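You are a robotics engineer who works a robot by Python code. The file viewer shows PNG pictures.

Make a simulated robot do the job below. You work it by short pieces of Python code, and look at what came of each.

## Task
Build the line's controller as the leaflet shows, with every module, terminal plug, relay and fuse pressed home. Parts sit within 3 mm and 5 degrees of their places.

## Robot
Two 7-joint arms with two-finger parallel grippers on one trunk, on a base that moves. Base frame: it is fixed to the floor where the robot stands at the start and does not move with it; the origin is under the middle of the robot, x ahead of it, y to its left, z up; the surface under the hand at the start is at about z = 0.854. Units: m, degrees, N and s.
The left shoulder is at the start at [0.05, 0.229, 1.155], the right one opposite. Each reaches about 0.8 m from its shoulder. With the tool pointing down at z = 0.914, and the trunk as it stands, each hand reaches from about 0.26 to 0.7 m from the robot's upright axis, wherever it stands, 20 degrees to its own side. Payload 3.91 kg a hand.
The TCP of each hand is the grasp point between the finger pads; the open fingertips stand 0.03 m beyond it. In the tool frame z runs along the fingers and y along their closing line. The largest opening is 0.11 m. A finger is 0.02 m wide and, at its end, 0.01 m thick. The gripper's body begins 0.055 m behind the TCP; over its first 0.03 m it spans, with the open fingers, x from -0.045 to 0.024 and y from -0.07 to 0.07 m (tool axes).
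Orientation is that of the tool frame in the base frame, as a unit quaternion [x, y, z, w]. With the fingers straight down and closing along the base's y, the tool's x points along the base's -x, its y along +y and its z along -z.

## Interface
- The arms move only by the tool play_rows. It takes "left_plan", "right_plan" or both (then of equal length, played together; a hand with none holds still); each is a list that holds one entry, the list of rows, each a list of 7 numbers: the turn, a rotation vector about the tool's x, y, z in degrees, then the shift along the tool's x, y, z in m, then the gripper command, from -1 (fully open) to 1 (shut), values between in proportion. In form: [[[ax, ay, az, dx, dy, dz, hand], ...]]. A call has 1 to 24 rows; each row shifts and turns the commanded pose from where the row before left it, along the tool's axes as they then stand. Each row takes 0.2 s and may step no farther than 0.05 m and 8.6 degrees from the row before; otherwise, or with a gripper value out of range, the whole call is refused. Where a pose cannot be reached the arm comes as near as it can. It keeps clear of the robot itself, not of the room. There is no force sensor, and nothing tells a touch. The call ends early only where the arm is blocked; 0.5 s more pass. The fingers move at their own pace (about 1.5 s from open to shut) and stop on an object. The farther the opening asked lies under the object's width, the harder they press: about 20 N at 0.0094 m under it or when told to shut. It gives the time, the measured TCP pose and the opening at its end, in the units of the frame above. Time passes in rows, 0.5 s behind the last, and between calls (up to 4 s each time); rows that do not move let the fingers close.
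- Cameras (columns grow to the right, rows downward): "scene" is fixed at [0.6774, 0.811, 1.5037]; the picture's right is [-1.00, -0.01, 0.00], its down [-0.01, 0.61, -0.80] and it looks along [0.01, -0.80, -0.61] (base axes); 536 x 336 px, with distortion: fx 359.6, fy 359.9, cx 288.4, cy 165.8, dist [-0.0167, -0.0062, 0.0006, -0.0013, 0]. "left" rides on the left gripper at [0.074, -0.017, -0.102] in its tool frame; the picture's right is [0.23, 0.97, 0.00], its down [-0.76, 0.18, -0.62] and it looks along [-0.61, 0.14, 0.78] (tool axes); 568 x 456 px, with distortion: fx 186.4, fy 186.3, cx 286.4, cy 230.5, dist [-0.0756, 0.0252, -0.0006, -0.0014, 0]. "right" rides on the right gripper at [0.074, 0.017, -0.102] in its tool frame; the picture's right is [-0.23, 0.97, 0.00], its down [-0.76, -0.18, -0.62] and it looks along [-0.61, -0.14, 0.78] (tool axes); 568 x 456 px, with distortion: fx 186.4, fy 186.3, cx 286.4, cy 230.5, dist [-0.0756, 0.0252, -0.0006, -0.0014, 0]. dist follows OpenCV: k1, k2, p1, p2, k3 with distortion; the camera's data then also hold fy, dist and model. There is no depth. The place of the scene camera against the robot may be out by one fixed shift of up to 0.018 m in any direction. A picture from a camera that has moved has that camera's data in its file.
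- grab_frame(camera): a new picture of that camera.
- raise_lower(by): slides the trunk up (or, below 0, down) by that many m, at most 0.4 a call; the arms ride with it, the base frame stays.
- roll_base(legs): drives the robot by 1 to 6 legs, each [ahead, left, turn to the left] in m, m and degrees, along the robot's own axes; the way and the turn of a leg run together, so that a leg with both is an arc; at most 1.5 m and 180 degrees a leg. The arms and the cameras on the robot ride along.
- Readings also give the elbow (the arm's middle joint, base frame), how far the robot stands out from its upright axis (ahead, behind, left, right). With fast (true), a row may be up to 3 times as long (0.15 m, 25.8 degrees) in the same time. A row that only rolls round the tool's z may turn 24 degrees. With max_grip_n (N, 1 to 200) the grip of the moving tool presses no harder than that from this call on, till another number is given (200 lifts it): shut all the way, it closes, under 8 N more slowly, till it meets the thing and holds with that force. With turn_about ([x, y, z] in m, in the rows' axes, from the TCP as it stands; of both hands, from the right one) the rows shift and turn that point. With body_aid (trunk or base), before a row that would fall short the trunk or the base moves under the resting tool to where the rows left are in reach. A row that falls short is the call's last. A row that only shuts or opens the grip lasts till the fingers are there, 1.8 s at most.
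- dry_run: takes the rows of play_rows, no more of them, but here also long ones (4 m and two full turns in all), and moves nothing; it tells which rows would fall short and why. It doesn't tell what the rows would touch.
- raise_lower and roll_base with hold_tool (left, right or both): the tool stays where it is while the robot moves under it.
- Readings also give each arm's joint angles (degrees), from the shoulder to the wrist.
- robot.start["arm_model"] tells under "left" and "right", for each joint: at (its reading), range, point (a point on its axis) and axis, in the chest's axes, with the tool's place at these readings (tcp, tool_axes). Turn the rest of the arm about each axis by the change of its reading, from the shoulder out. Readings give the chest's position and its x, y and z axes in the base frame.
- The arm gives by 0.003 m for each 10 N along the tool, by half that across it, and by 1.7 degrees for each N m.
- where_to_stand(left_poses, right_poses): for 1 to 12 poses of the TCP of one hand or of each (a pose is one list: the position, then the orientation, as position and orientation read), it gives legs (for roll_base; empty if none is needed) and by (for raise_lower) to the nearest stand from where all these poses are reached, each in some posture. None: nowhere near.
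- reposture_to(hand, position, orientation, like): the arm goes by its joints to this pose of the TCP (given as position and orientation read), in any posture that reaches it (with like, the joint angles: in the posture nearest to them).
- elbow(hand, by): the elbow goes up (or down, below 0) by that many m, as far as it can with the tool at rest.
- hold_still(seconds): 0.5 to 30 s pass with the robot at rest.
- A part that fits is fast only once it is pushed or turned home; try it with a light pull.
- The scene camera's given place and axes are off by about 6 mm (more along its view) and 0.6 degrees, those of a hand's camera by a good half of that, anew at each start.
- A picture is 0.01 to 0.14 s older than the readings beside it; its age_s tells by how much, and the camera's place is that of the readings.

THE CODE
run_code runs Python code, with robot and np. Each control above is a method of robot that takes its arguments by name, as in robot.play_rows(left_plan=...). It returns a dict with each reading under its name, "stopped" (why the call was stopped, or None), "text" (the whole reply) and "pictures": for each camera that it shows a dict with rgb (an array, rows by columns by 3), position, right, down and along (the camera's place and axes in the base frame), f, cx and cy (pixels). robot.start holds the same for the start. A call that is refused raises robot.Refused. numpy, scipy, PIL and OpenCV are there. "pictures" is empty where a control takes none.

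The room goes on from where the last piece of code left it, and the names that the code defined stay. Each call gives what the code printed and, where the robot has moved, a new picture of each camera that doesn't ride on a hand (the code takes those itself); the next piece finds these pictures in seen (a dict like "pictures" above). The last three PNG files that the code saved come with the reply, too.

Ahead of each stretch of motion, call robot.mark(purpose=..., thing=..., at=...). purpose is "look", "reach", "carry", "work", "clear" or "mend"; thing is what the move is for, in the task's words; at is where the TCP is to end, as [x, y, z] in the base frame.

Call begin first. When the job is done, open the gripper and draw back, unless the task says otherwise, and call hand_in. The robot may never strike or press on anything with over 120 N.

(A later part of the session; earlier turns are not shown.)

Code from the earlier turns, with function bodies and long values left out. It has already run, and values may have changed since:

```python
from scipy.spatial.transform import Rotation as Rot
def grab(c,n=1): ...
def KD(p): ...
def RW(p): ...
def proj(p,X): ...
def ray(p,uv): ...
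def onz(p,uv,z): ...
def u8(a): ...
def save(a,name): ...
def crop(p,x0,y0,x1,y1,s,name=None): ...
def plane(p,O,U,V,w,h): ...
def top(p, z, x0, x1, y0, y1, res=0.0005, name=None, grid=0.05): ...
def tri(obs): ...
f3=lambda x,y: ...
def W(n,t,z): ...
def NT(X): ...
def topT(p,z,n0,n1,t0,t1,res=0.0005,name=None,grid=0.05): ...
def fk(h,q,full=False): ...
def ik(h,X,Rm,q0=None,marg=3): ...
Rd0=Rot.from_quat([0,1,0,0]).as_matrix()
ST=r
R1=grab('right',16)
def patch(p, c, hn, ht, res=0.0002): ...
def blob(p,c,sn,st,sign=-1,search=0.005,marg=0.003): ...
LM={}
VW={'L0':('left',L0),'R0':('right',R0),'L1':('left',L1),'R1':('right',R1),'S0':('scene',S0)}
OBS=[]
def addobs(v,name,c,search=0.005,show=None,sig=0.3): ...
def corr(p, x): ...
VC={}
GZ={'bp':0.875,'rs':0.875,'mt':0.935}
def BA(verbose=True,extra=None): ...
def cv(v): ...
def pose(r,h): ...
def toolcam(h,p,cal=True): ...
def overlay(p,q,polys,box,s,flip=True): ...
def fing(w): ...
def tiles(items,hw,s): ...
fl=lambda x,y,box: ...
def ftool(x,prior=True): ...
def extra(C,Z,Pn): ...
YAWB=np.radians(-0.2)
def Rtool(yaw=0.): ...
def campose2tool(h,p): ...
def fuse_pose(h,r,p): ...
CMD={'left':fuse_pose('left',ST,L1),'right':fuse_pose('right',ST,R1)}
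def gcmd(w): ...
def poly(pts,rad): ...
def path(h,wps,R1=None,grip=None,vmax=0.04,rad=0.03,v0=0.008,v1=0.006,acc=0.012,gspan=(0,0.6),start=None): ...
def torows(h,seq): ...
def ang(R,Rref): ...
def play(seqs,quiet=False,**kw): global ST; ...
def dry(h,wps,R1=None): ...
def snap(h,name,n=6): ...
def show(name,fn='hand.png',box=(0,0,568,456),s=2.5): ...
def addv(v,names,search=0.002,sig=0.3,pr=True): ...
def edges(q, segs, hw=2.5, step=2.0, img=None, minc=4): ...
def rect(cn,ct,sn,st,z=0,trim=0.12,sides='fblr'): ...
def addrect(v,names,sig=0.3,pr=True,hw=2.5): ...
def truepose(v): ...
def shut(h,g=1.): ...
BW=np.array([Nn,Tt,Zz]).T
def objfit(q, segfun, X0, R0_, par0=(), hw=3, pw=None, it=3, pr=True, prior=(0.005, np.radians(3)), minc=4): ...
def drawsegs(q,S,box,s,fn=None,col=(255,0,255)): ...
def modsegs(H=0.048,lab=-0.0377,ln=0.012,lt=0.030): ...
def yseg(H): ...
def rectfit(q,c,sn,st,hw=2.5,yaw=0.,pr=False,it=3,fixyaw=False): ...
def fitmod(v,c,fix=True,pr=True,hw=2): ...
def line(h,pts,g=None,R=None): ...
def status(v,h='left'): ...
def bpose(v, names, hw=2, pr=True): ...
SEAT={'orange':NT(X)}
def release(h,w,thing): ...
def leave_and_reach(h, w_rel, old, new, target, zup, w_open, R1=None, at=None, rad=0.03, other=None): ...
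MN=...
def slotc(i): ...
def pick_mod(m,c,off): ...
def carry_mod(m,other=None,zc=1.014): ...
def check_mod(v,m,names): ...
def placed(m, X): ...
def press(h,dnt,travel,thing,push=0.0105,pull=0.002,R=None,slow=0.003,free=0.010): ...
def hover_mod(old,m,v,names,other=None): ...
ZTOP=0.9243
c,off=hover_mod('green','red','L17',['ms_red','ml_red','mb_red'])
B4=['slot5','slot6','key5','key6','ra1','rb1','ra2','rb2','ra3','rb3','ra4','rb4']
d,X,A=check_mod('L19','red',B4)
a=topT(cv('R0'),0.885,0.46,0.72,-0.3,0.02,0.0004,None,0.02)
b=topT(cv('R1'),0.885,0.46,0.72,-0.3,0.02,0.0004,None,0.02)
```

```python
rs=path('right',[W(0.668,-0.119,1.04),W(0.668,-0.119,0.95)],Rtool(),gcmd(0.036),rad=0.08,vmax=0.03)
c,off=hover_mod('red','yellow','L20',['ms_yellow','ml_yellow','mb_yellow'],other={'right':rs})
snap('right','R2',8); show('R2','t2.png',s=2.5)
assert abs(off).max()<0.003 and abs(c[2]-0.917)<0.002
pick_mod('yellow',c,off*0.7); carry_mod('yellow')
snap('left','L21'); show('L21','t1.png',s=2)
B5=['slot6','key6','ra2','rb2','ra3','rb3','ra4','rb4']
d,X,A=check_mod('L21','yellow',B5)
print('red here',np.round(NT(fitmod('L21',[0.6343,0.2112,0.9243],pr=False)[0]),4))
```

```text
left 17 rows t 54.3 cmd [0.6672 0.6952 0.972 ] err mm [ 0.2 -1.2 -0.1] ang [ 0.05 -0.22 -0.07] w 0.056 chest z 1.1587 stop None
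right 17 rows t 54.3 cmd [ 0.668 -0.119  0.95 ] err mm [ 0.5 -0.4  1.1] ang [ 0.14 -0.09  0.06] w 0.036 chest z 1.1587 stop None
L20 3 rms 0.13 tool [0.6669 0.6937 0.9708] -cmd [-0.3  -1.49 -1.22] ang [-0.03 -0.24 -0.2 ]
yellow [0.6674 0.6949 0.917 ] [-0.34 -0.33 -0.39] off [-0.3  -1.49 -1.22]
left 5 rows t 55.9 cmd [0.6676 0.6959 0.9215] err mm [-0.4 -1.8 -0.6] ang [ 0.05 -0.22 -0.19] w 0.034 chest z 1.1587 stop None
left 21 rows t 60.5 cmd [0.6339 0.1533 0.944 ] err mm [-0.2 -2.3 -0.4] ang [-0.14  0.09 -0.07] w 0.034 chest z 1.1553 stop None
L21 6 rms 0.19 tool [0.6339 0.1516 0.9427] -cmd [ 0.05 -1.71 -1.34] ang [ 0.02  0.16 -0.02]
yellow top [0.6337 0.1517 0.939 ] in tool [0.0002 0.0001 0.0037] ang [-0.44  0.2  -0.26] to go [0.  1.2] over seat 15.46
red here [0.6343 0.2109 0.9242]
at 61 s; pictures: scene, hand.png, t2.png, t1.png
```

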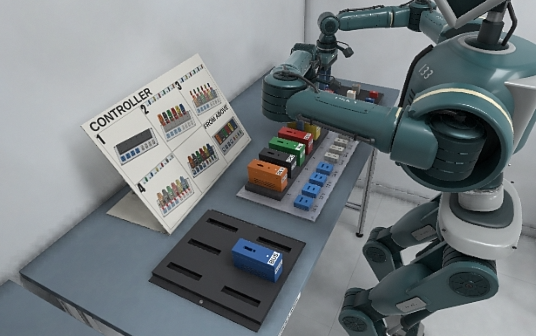

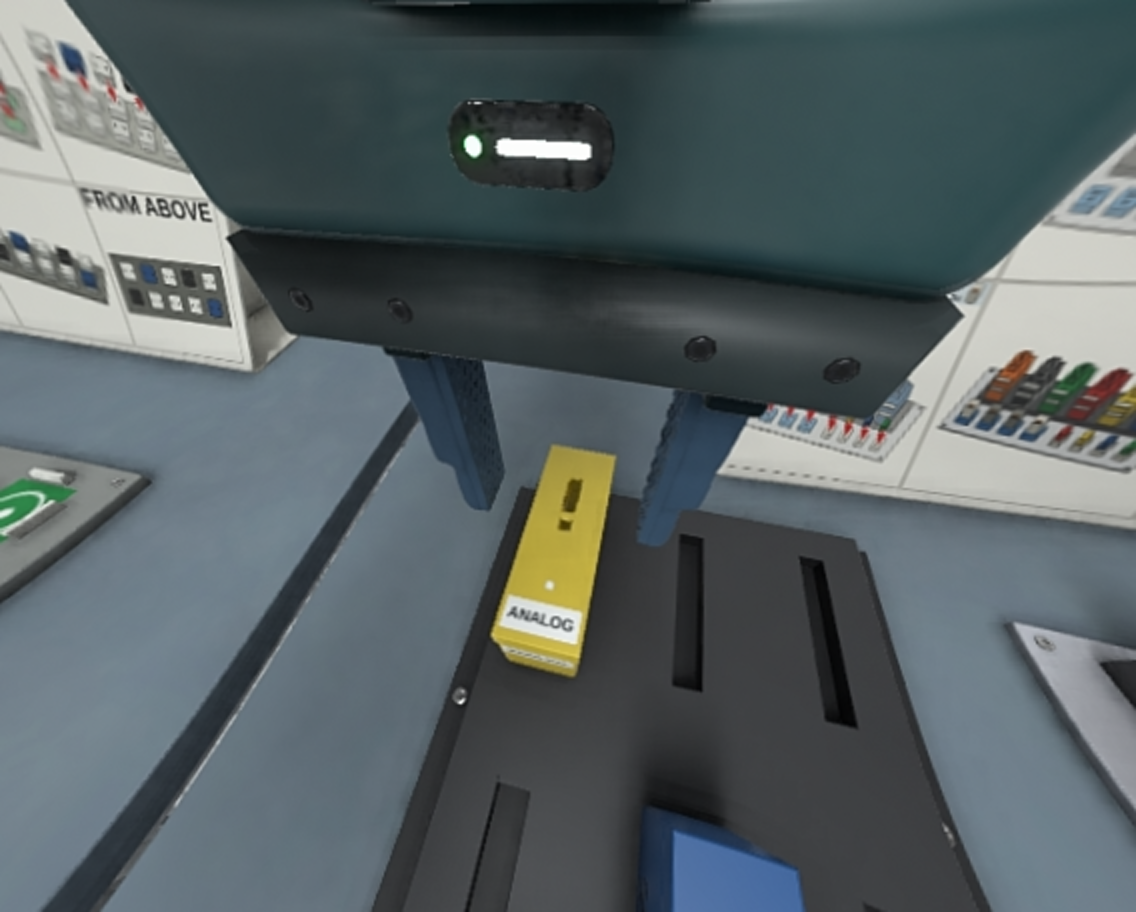

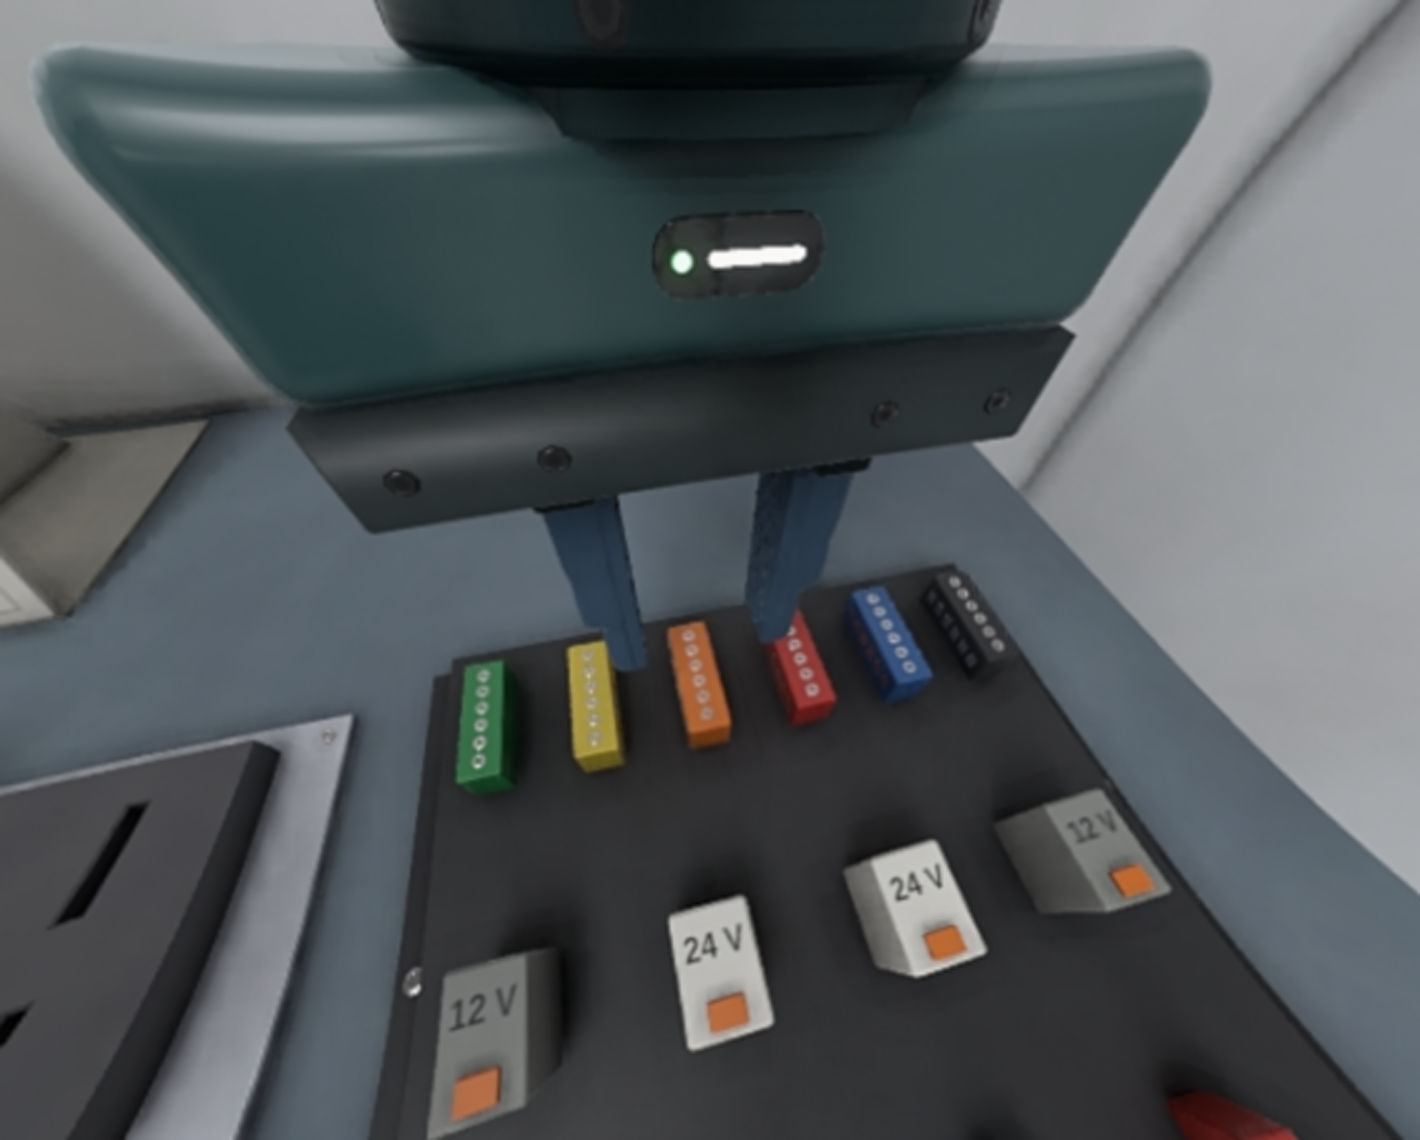

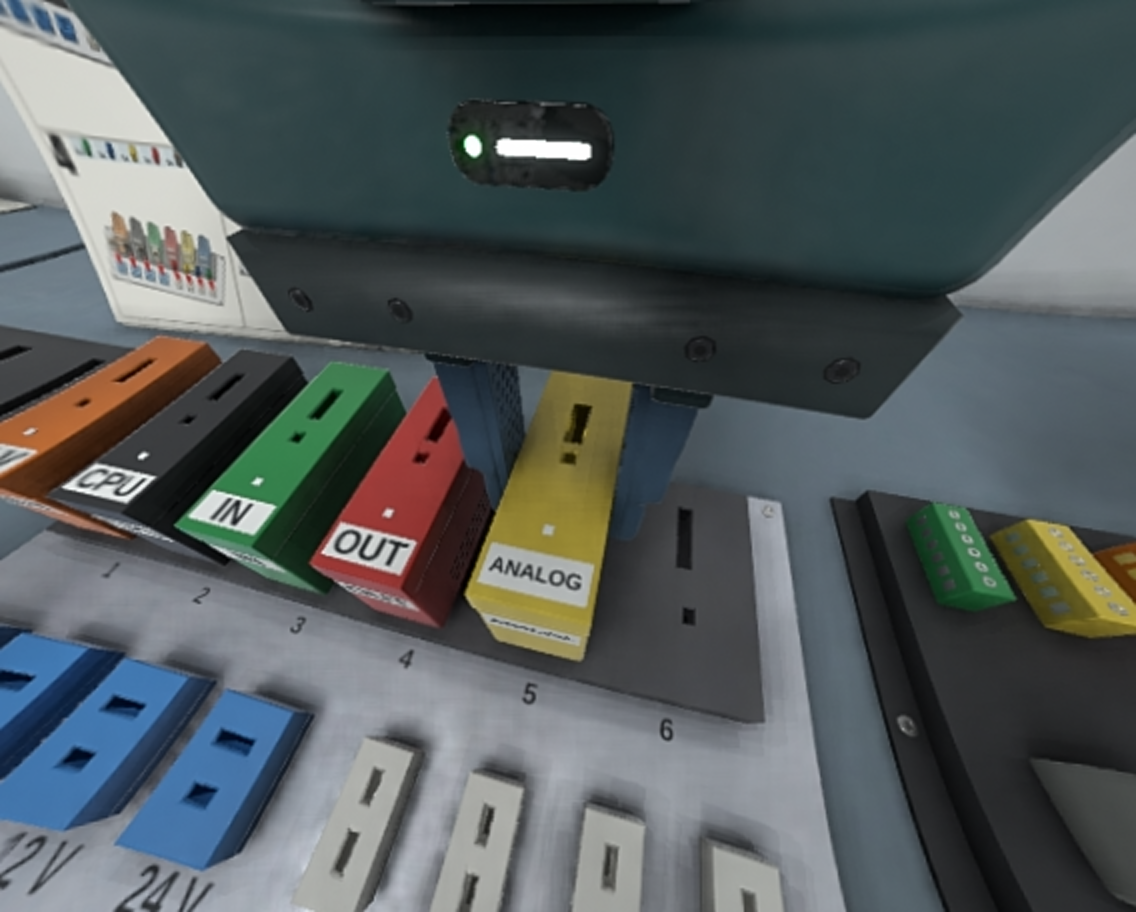

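```python
press('left',[0.0004,0.0013],X[2]-ZTOP+0.0001,MN['yellow'])
snap('left','L22'); status('L22'); d,X,A=check_mod('L22','yellow',B5); show('L22',box=(150,60,450,290),s=3.5)
print('red here',np.round(NT(fitmod('L22',[0.6343,0.2112,0.9243],pr=False)[0]),4))
```

```text
left 12 rows t 63.2 cmd [0.6343 0.1546 0.9312] err mm [-1.2 -2.2 -3.3] ang [-0.09 -0.14 -0.19] w 0.034 chest z 1.1535 stop None
L22 cam err [-0.2 -1.4 -3.4] tcp err [-1.2 -2.2 -3.3] ang [-0.   -0.23 -0.02]
L22 6 rms 0.31 tool [0.6341 0.1534 0.9272] -cmd [-0.18 -1.28 -4.01] ang [ 0.02 -0.22 -0.04]
yellow top [0.6339 0.1534 0.9235] in tool [0.0002 0.0001 0.0036] ang [-0.28 -0.27 -0.29] to go [-0.19 -0.48] over seat 0.02
red here [0.6342 0.2109 0.9244]
at 63 s; pictures: scene, hand.png
```

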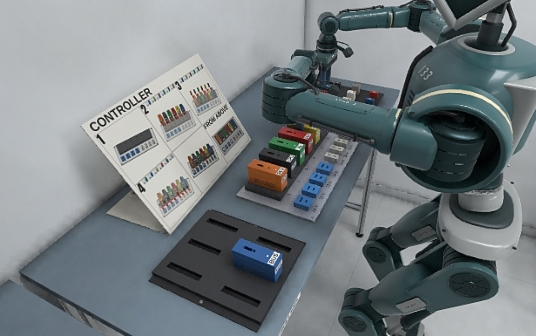

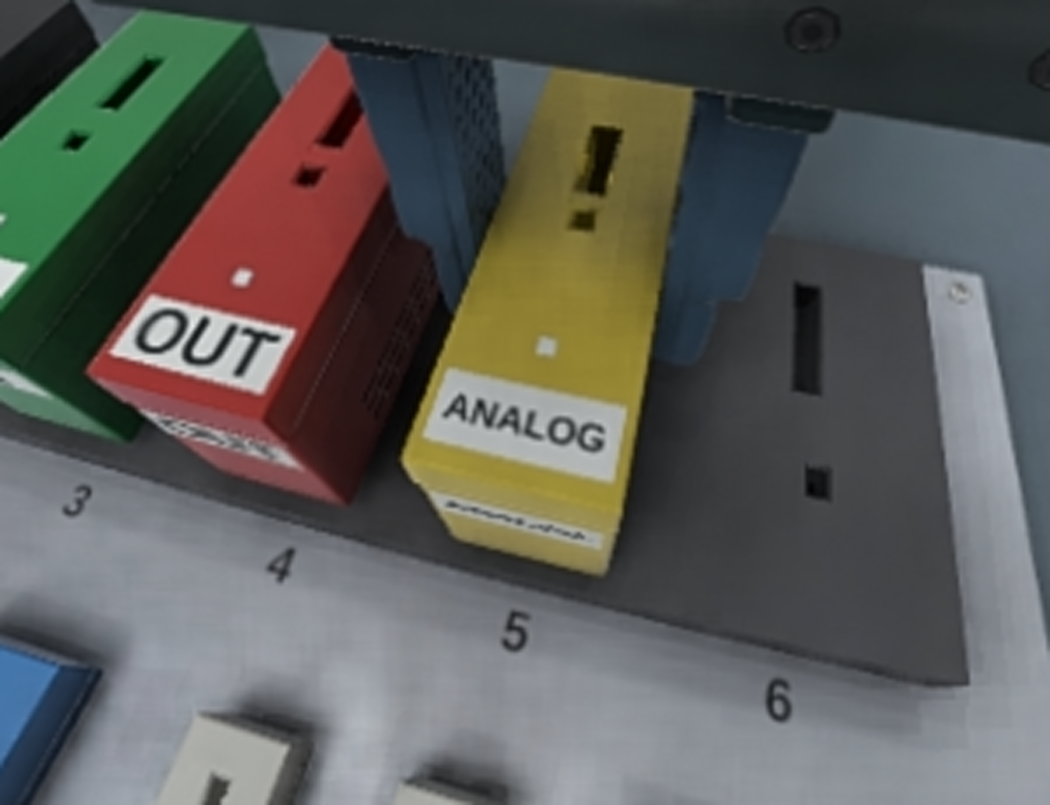

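```python
SEAT['yellow']=X
GZ['pl']=0.852
for i in range(6): LM[f'dg{i+1}']=dict(c=np.array([0.5735-0.0002*i,0.385-0.058*i,0.852]),s=(0.008,0.005),sg=-1,g='pl',marg=0.002)
a=topT(cv('L21'),0.852,0.5,0.7,0.02,0.34,0.0003,None,0.02); b=topT(cv('L18'),0.852,0.5,0.7,0.02,0.34,0.0003,None,0.02); save(np.vstack([a,b]),'t2.png')
c,off=hover_mod('yellow','blue','L23',['ms_blue','ml_blue','mb_blue'])
assert abs(off).max()<0.003 and abs(c[2]-0.917)<0.002
pick_mod('blue',c,off*0.7)
dry('left',[W(c[0],c[1],1.018),W(0.6335,0.096,1.018),W(0.6335,0.096,0.918)])
```

```text
left 17 rows t 67.8 cmd [0.532  0.6258 0.972 ] err mm [-0.9 -0.9 -1.4] ang [-0.09 -0.14 -0.19] w 0.0559 chest z 1.1564 stop None
L23 3 rms 0.24 tool [0.5324 0.6252 0.9689] -cmd [ 0.34 -0.53 -3.13] ang [-0.22 -0.27 -0.19]
blue [0.5329 0.6259 0.9145] [-0.46 -0.35 -0.21] off [ 0.34 -0.53 -3.13]
Traceback (most recent call last):
  File "code41", line 7, in <module>
    assert abs(off).max()<0.003 and abs(c[2]-0.917)<0.002
           ^^^^^^^^^^^^^^^^^^^^^^^^^^^^^^^^^^^^^^^^^^^^^^
AssertionError
at 68 s; pictures: scene, t2.png, hand.png
```

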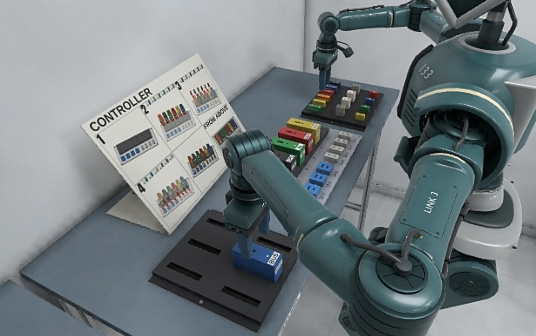

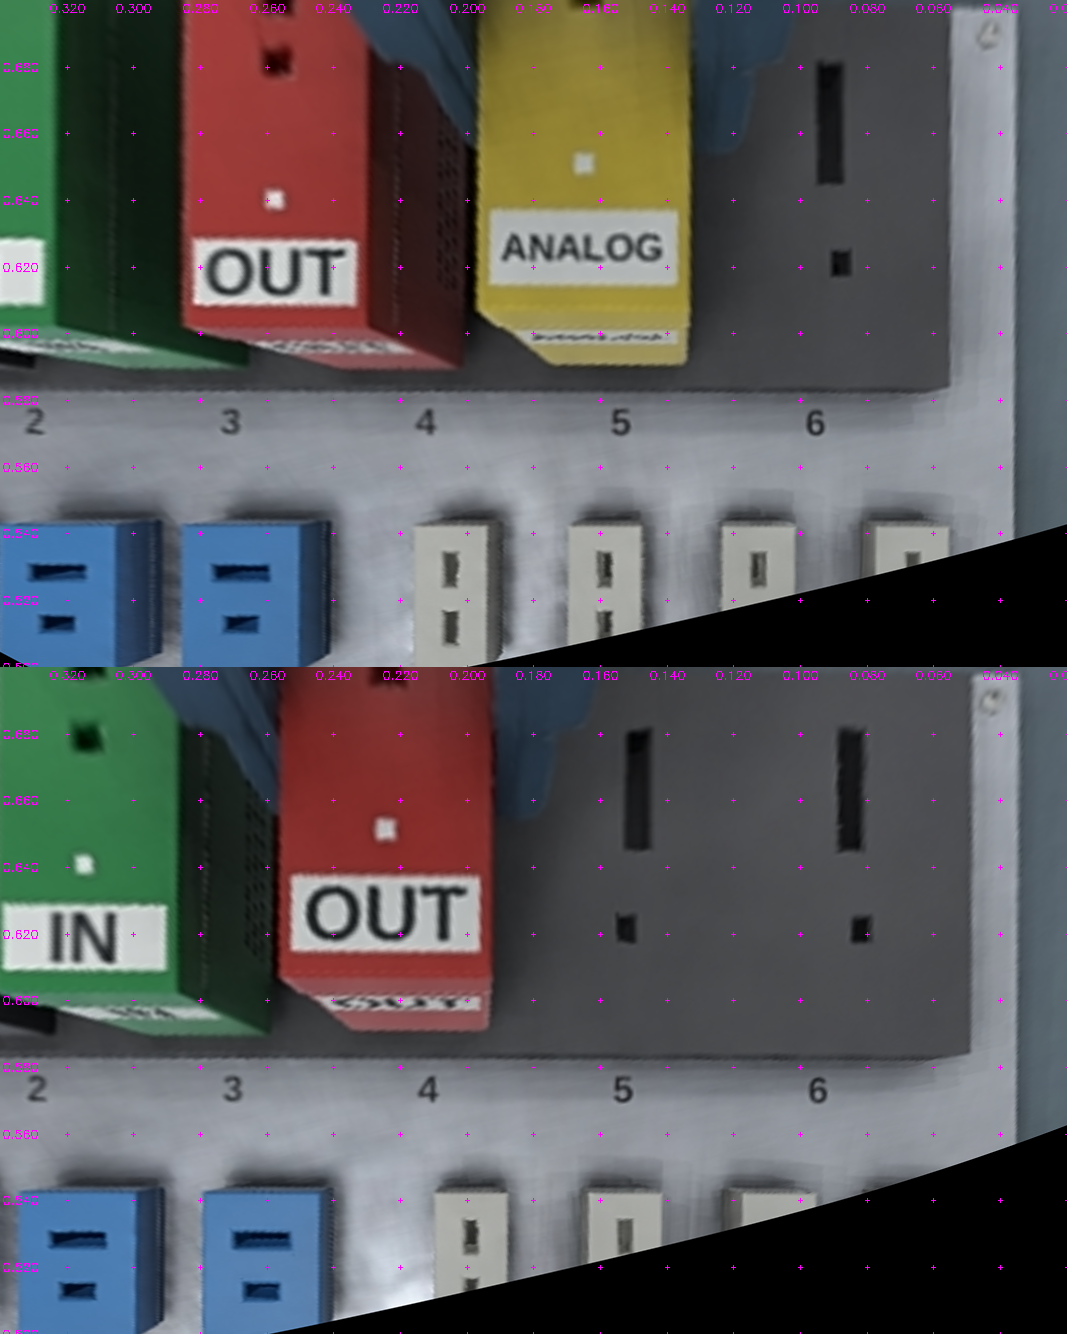

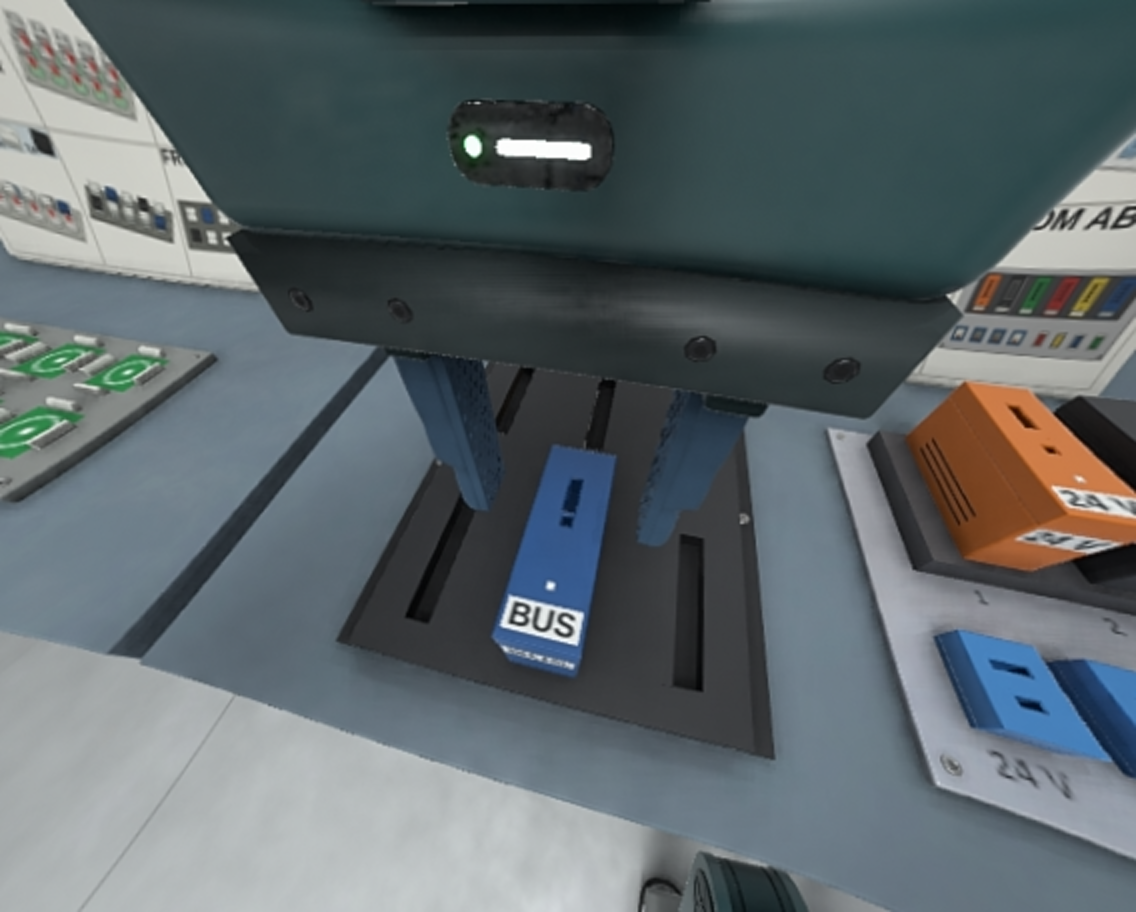

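```python
OBS[:]=[o for o in OBS if o[0]!='L23' and o[1]!='ms_blue']
for v,ids in(('L4',[1,2]),('L5',[1,2,3,4]),('L12',[1,2,3,4,5]),('L15',[1,2,3,4,5,6]),('L18',[2,3,4,5,6]),('L21',[3,4,5,6]),('L1',[1,2,3,4,5,6]),('R1',[2,3,4,5,6])):
    addv(v,[f'dg{i}' for i in ids],sig=0.3 if v[1:]!='1' else 0.4,pr=False)
OBS[:]=[o for o in OBS if o[0] not in('L13','L16','L19','L22','L8','L14','L17','L20')]
BA(extra=extra)
print([np.round(LM[f'dg{i}']['c'],4) for i in range(1,7)]); print([np.round(slotc(i),4) for i in range(1,7)])
pick_mod('blue',c,off*np.array([1,1,0]))
r=robot.dry_run(left_plan=[torows('left',line('left',[W(c[0],c[1],1.018),W(0.6335,0.096,1.018),W(0.6335,0.096,0.918)]))]); print(r['text'])
```

```text
L0 15 rms 0.14 bad [] dpose [-0.09  0.04  0.01] [ 0.18  0.24 -0.04]
L1 40 rms 0.3 bad [('dg2', [0.2, -1.4]), ('dg4', [-0.0, -1.3]), ('dg5', [-0.2, -1.1])] dpose [ 0.03 -0.02 -0.05] [-0.51 -0.35  0.11]
L11 9 rms 0.28 bad [('ms_red', [-1.1, -0.4])] dpose [ 0.06 -0.05  0.09] [ 0.21 -0.6  -0.52]
L12 16 rms 0.14 bad [] dpose [-0.01 -0.07  0.06] [-0.02  0.24 -0.01]
L15 17 rms 0.18 bad [] dpose [ 0.06 -0.01 -0.02] [-0.56 -0.75 -0.38]
L18 16 rms 0.38 bad [('dg4', [-0.4, 1.8])] dpose [ 0.01 -0.   -0.02] [ 0.22 -0.03 -0.  ]
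L2 9 rms 0.08 bad [] dpose [ 0.   -0.05 -0.03] [-0.62  0.23 -0.15]
L21 10 rms 0.57 bad [('dg4', [-0.8, 1.3]), ('dg5', [-0.6, 1.4]), ('dg6', [-0.3, 1.2])] dpose [-0.02  0.08 -0.04] [-0.13  0.32 -0.24]
L3 5 rms 0.05 bad [] dpose [-0.02 -0.01 -0.01] [-0.09  0.22  0.27]
L4 13 rms 0.33 bad [('dg1', [0.2, -1.2]), ('dg2', [0.1, -1.0])] dpose [0.03 0.08 0.04] [ 1.13 -0.41  0.5 ]
L5 15 rms 0.31 bad [('slot5', [1.1, 0.2]), ('dg3', [-0.0, -0.9])] dpose [-0.09 -0.11  0.05] [0.04 0.71 0.42]
R0 13 rms 0.12 bad [] dpose [-0.03 -0.09 -0.04] [-0.18  0.03  0.19]
R1 21 rms 0.71 bad [('dg2', [0.9, -3.0]), ('dg3', [0.6, -3.0])] dpose [0.01 0.07 0.01] [ 0.3   0.12 -0.18]
S0 31 rms 0.11 bad [] dpose [-0.02 -0.01  0.01] [0.01 0.02 0.03]
left [-0.33 -0.22  0.19] [ 2.1 -2.4  5. ] sd [0.09 0.05 0.05] [0.2 0.5 0.9]
right [-0.21  0.02 -0.17] [-1.6 -1.3 -3.5] sd [0.1  0.08 0.07] [0.3 0.5 0.9]
scene [-0.68 -0.31  0.27] [ 7.6 11.9 17.1] sd [0.15 0.15 0.16] [2.  2.  1.7]
{'bp': np.float64(0.8689), 'mt': np.float64(0.9168), 'pl': np.float64(0.8534), 'rs': np.float64(0.8688)} [0.001  0.0009 0.001  0.001 ]
[array([0.5738, 0.3855, 0.8534]), array([0.5741, 0.3276, 0.8534]), array([0.5743, 0.2693, 0.8534]), array([0.5751, 0.2112, 0.8534]), array([0.5755, 0.1534, 0.8534]), array([0.5756, 0.0955, 0.8534])]
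[array([0.6345, 0.3851, 0.8689]), array([0.6342, 0.3271, 0.8689]), array([0.634 , 0.2691, 0.8689]), array([0.634 , 0.2111, 0.8689]), array([0.6338, 0.1531, 0.8689]), array([0.6338, 0.0952, 0.8689])]
left 5 rows t 69.7 cmd [0.5325 0.6264 0.9215] err mm [-1.4 -2.3 -2.2] ang [-0.09 -0.14 -0.19] w 0.0337 chest z 1.1564 stop None
every row is in reach
at 70 s; pictures: scene
```

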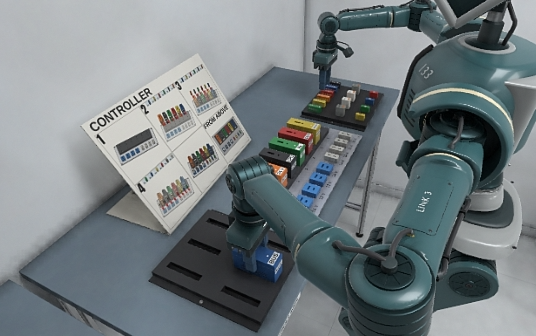

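```python
OBS[:]=[o for o in OBS if not o[1].startswith('dg') and not(o[0]=='L11' and o[1]=='ms_red')]; BA(False,extra=extra)
carry_mod('blue'); snap('left','L24'); show('L24',s=2)
B6=['ra3','rb3','ra4','rb4']
d,X,A=check_mod('L24','blue',B6)
for m,i in(('yellow',5),('red',4)): print(m,'here',np.round(NT(fitmod('L24',slotc(i)+[0.0003,0,0.0553],pr=False)[0])-slotc(i),4))
def bpedges(v,t0,t1,right=True):
    z=GZ['bp']+0.0005; c6=slotc(6)
    def sg(): return [([-0.052,t0,0],[-0.052,t1,0])]+([([-0.048,-0.033,0],[0.03,-0.033,0])] if right else [])
    X,R,_,S=objfit(cv(v),sg,W(c6[0],c6[1],z),BW@Rot.from_euler('z',YAWB).as_matrix(),prior=([0.002,0.002,1e-5],1e-5),hw=2)
for v in('L21','L22','L24'): bpedges(v,-0.03,0.0)
```

```text
left 21 rows t 74.3 cmd [0.634  0.0956 0.944 ] err mm [-1.6 -2.  -0.1] ang [-0.09 -0.14 -0.3 ] w 0.0337 chest z 1.156 stop None
L24 2 rms 0.1 tool [0.6333 0.0938 0.9433] -cmd [-0.74 -1.81 -0.72] ang [-0.06 -0.12 -0.24]
blue top [0.633  0.0938 0.9402] in tool [0.0003 0.     0.0031] ang [-0.49 -0.18 -0.37] to go [0.84 1.38] over seat 16.85
yellow here [ 0.     -0.0003  0.0557]
red here [ 0.0002 -0.0011  0.056 ]
 fit d [-1.38  0.37 -0.  ] deg [-0. -0.  0.] par [] sd [0.08 0.09 0.01] [0. 0. 0.] [] n [26 60] med [0.0, -0.0]
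 fit d [-1.53  0.16 -0.  ] deg [-0. -0.  0.] par [] sd [0.1  0.09 0.01] [0. 0. 0.] [] n [11 65] med [0.2, -0.0]
 fit d [-1.49 -0.17 -0.  ] deg [-0.  0.  0.] par [] sd [0.08 0.1  0.01] [0. 0. 0.] [] n [25 47] med [0.0, -0.0]
at 74 s; pictures: scene, hand.png
```

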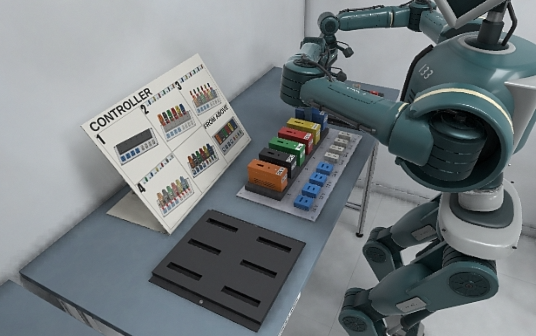

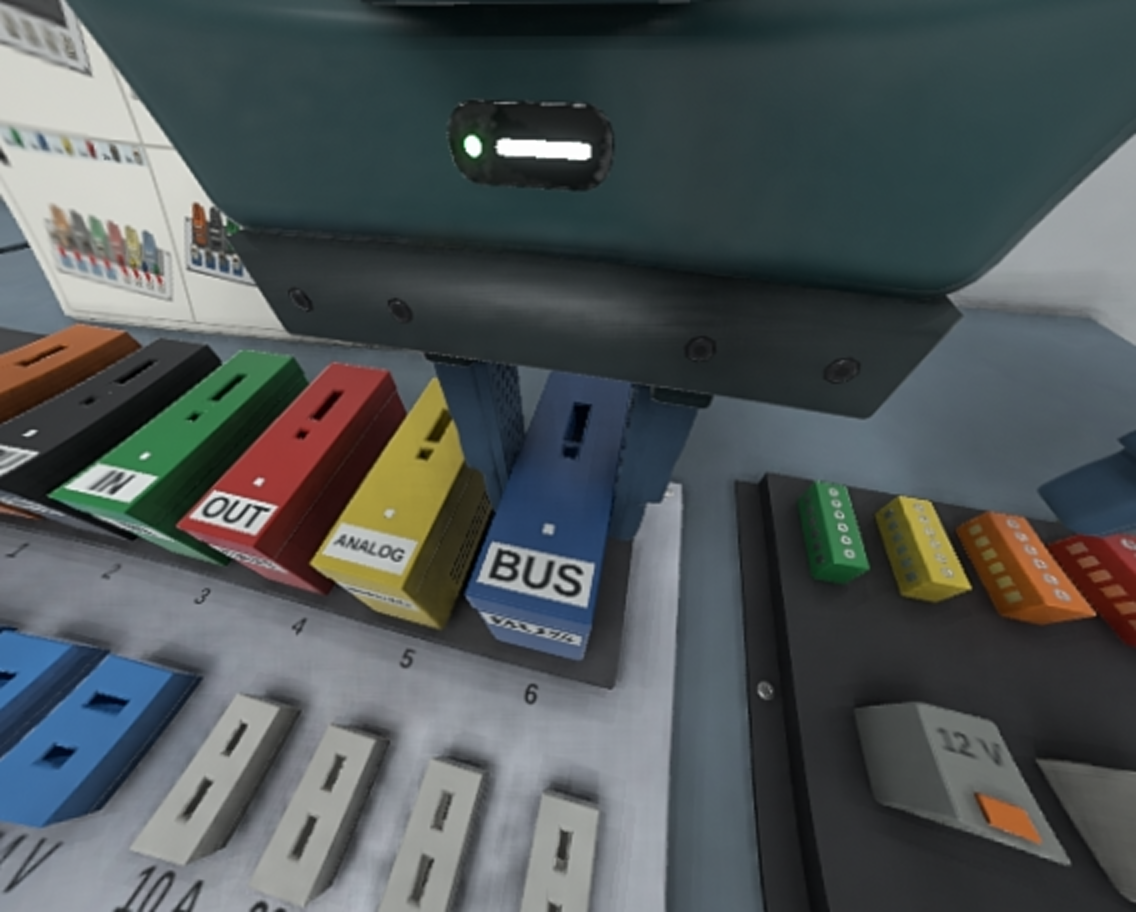

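```python
press('left',[0.0008,0.0011],X[2]-ZTOP+0.0002,MN['blue'])
snap('left','L25'); status('L25'); d,X,A=check_mod('L25','blue',['ra4','rb4','ra3']); show('L25',box=(150,60,450,290),s=3.5)
print('yellow here',np.round(NT(fitmod('L25',slotc(5)+[0.0003,0,0.0553],pr=False)[0]),4))
```

```text
left 12 rows t 76.9 cmd [0.6348 0.0967 0.9299] err mm [ 0.1 -2.9 -2.3] ang [-0.06 -0.25 -0.19] w 0.0337 chest z 1.1554 stop None
L25 cam err [-1.5 -2.1 -3.1] tcp err [ 0.1 -2.9 -2.3] ang [-0.03 -0.17 -0.17]
Traceback (most recent call last):
  File "code29", line 16, in check_mod
    Xt,Rt=bpose(v,names); X,R,S=fitmod(v,NT(Xt)-[0,0,0.0044],pr=False)
          ~~~~~^^^^^^^^^
  File "code22", line 23, in bpose
    s=least_squares(lambda x:np.r_[((proj(corr(corr(p,x),CAL[c]),Xs)-U)/0.25).ravel(),x/np.r_[[np.radians(0.12)]*3,[0.0008]*3]],VC[v],loss='soft_l1',x_scale=1e-3); VC[v]=s.x
  File "code22", line 23, in <lambda>
    s=least_squares(lambda x:np.r_[((proj(corr(corr(p,x),CAL[c]),Xs)-U)/0.25).ravel(),x/np.r_[[np.radians(0.12)]*3,[0.0008]*3]],VC[v],loss='soft_l1',x_scale=1e-3); VC[v]=s.x
                                     ~~~~^^^^^^^^^^^^^^^^^^^^^^^^^^^
  File "code2", line 18, in proj
    return uv.reshape(*sh,2)
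           ~~~~~~~~~~^^^^^^^
ValueError: cannot reshape array of size 0 into shape (2,)
at 77 s; pictures: scene
```

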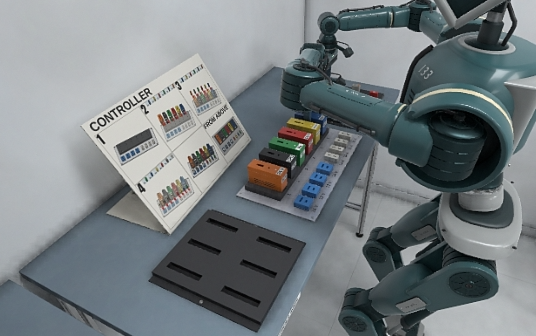

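```python
VC['L25']=np.zeros(6)
for m,i in(('blue',6),('yellow',5),('red',4)): print(m,np.round(NT(fitmod('L25',slotc(i)+[-0.0005,0,0.055],pr=False)[0])-slotc(i),4))
for m,i in(('yellow',5),('red',4),('green',3)): print('before:',m,np.round(NT(fitmod('L22',slotc(i)+[0,0,0.055],pr=False)[0])-slotc(i),4))
show('L25',box=(150,60,450,290),s=3.5)
```

```text
blue [-0.0007 -0.0006  0.0549]
yellow [-0.0011 -0.0007  0.0556]
red [-0.0011 -0.0017  0.0561]
before: yellow [-0.      0.0004  0.0547]
before: red [ 0.     -0.0002  0.0556]
before: green [-0.0001 -0.0014  0.0564]
at 77 s; pictures: hand.png
```

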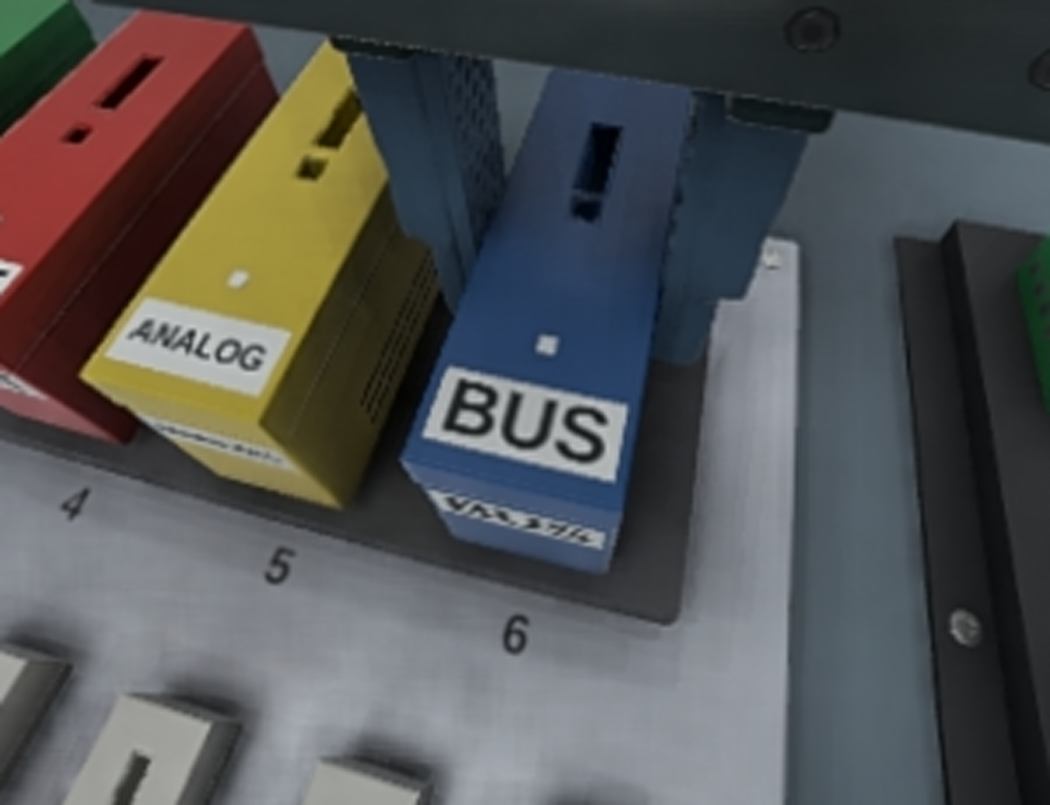

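```python
SEAT['blue']=slotc(6)+[0.0003,0,0.0553]
CH=np.array(ST['chest position']); CA=np.array(ST['chest axes']); q_now=ST['left_joint angles']
def ikw(h,X,R,q0): return ik(h,CA@(X-CH),CA@R,q0)
def camat(h,X,R):
    q=toolcam(h,VW['L1' if h=='left' else 'R1'][1]); o=dict(q); o['position']=X+R@q['position']
    for k in('right','down','along'): o[k]=R@q[k]
    return o
best=[]
tg=np.array([W(n,0.385,z) for n in(0.615,0.675) for z in(0.925,0.965)])
for yaw in(0,-15,-30,-40):
  for roll in(0,-15,-25,-35):
    for pit in(0,-15,-25):
      R=BW@Rot.from_euler('x',roll,degrees=True).as_matrix()@Rot.from_euler('z',yaw,degrees=True).as_matrix()@Rot.from_euler('y',pit,degrees=True).as_matrix()@Rd0
      for n in(0.55,0.6,0.65):
        for t in(0.55,0.58):
          X=W(n,t,0.94); q=camat('left',X,R); uv=proj(q,tg)
          if uv[:,0].min()<50 or uv[:,1].max()>240 or uv[:,1].min()<30: continue
          c=NT(q['position']); sl=np.degrees(np.arctan2(c[2]-0.94,c[1]-0.385))
          best.append((abs(yaw)+abs(roll)+abs(pit)+3*sl,yaw,roll,pit,n,t,round(sl),np.round(c,3),np.round(uv.mean(0)),R))
best.sort(key=lambda b:b[0])
for b in best[:14]:
    qq,e=ikw('left',W(b[4],b[5],0.94),b[-1],[90,55,-88,105,-90,90,-130]); print(b[1:9],np.round(qq),round(e,1))
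```

```text
(0, -15, -25, 0.55, 0.58, 17, array([0.443, 0.58 , 0.999]), array([104., 197.])) [  86.  100.  -98.  134. -101.   52. -141.] 0.0
(0, -25, 0, 0.6, 0.58, 23, array([0.527, 0.607, 1.034]), array([105., 182.])) [  82.   80.  -88.  105.  -70.   74. -160.] 0.0
(-15, -15, -25, 0.6, 0.58, 13, array([0.493, 0.607, 0.991]), array([120., 199.])) [  84.   92.  -95.  122.  -89.   49. -164.] 0.0
(0, -35, 0, 0.55, 0.58, 20, array([0.477, 0.623, 1.028]), array([150., 210.])) [  83.   90.  -95.  111.  -59.   69. -169.] 0.0
(0, -35, 0, 0.65, 0.58, 20, array([0.577, 0.623, 1.028]), array([127., 126.])) [  71.   72.  -76.   89.  -61.   77. -169.] 0.0
(0, -35, 0, 0.6, 0.58, 20, array([0.527, 0.623, 1.028]), array([140., 174.])) [  79.   81.  -88.  100.  -59.   72. -169.] 0.0
(0, -25, -25, 0.55, 0.58, 16, array([0.443, 0.59 , 0.998]), array([129., 177.])) [  81.  102.  -95.  130.  -86.   45. -152.] 0.0
(0, -25, -15, 0.55, 0.58, 19, array([0.454, 0.598, 1.014]), array([128., 195.])) [  87.   97.  -97.  124.  -79.   57. -155.] 0.0
(0, -25, -15, 0.6, 0.58, 19, array([0.504, 0.598, 1.014]), array([103., 158.])) [  84.   88.  -93.  115.  -77.   57. -156.] 0.0
(0, -15, -25, 0.55, 0.55, 20, array([0.443, 0.55 , 0.999]), array([129., 208.])) [  85.   96.  -97.  137. -106.   53. -132.] 0.0
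(-15, -25, -25, 0.55, 0.58, 11, array([0.443, 0.616, 0.986]), array([168., 202.])) [ 143.  114. -144.  128.  -90.   65. -169.] 11.7
(-15, -25, -25, 0.6, 0.58, 11, array([0.493, 0.616, 0.986]), array([142., 177.])) [ 134.   96. -144.  120.  -81.   48. -169.] 12.1
(-15, -25, 0, 0.65, 0.58, 20, array([0.576, 0.625, 1.026]), array([108., 180.])) [  39.   59.  -27.   96.  -90.   97. -169.] 14.0
(-15, -15, -25, 0.6, 0.55, 15, array([0.493, 0.577, 0.991]), array([140., 206.])) [  83.   89.  -94.  125.  -94.   49. -156.] 0.0
at 77 s; pictures: none, as the robot has not moved
```

```python
Rpark=BW@Rot.from_euler('x',-20,degrees=True).as_matrix()@Rot.from_euler('y',-15,degrees=True).as_matrix()@Rd0
robot.mark(purpose='clear',thing=MN['blue'],at=list(W(0.60,0.575,0.945)))
play({'left':shut('left',gcmd(0.046))},quiet=True)
n0,t0,_=NT(CMD['left'][0])
play({'left':path('left',[W(n0,t0,0.987),W(0.607,0.50,0.985),W(0.60,0.575,0.945)],Rpark,rad=0.03,v0=0.01)})
print(ST['left_joint angles'])
snap('left','LP',8); show('LP','t2.png',s=2.5)
snap('right','R3',10); show('R3',s=2)
topT(cv('R3'),0.885,0.54,0.71,-0.27,0.0,0.0002,'t1.png',0.02);
```

```text
left 17 rows t 81.8 cmd [0.6   0.575 0.945] err mm [-1.5 -2.9 -2.4] ang [ 0.17 -0.04 -0.05] w 0.0458 chest z 1.1559 stop None
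[87.5, 86.3, -95.2, 117.6, -84.1, 60.2, -149.0]
at 82 s; pictures: scene, t2.png, hand.png, t1.png
```

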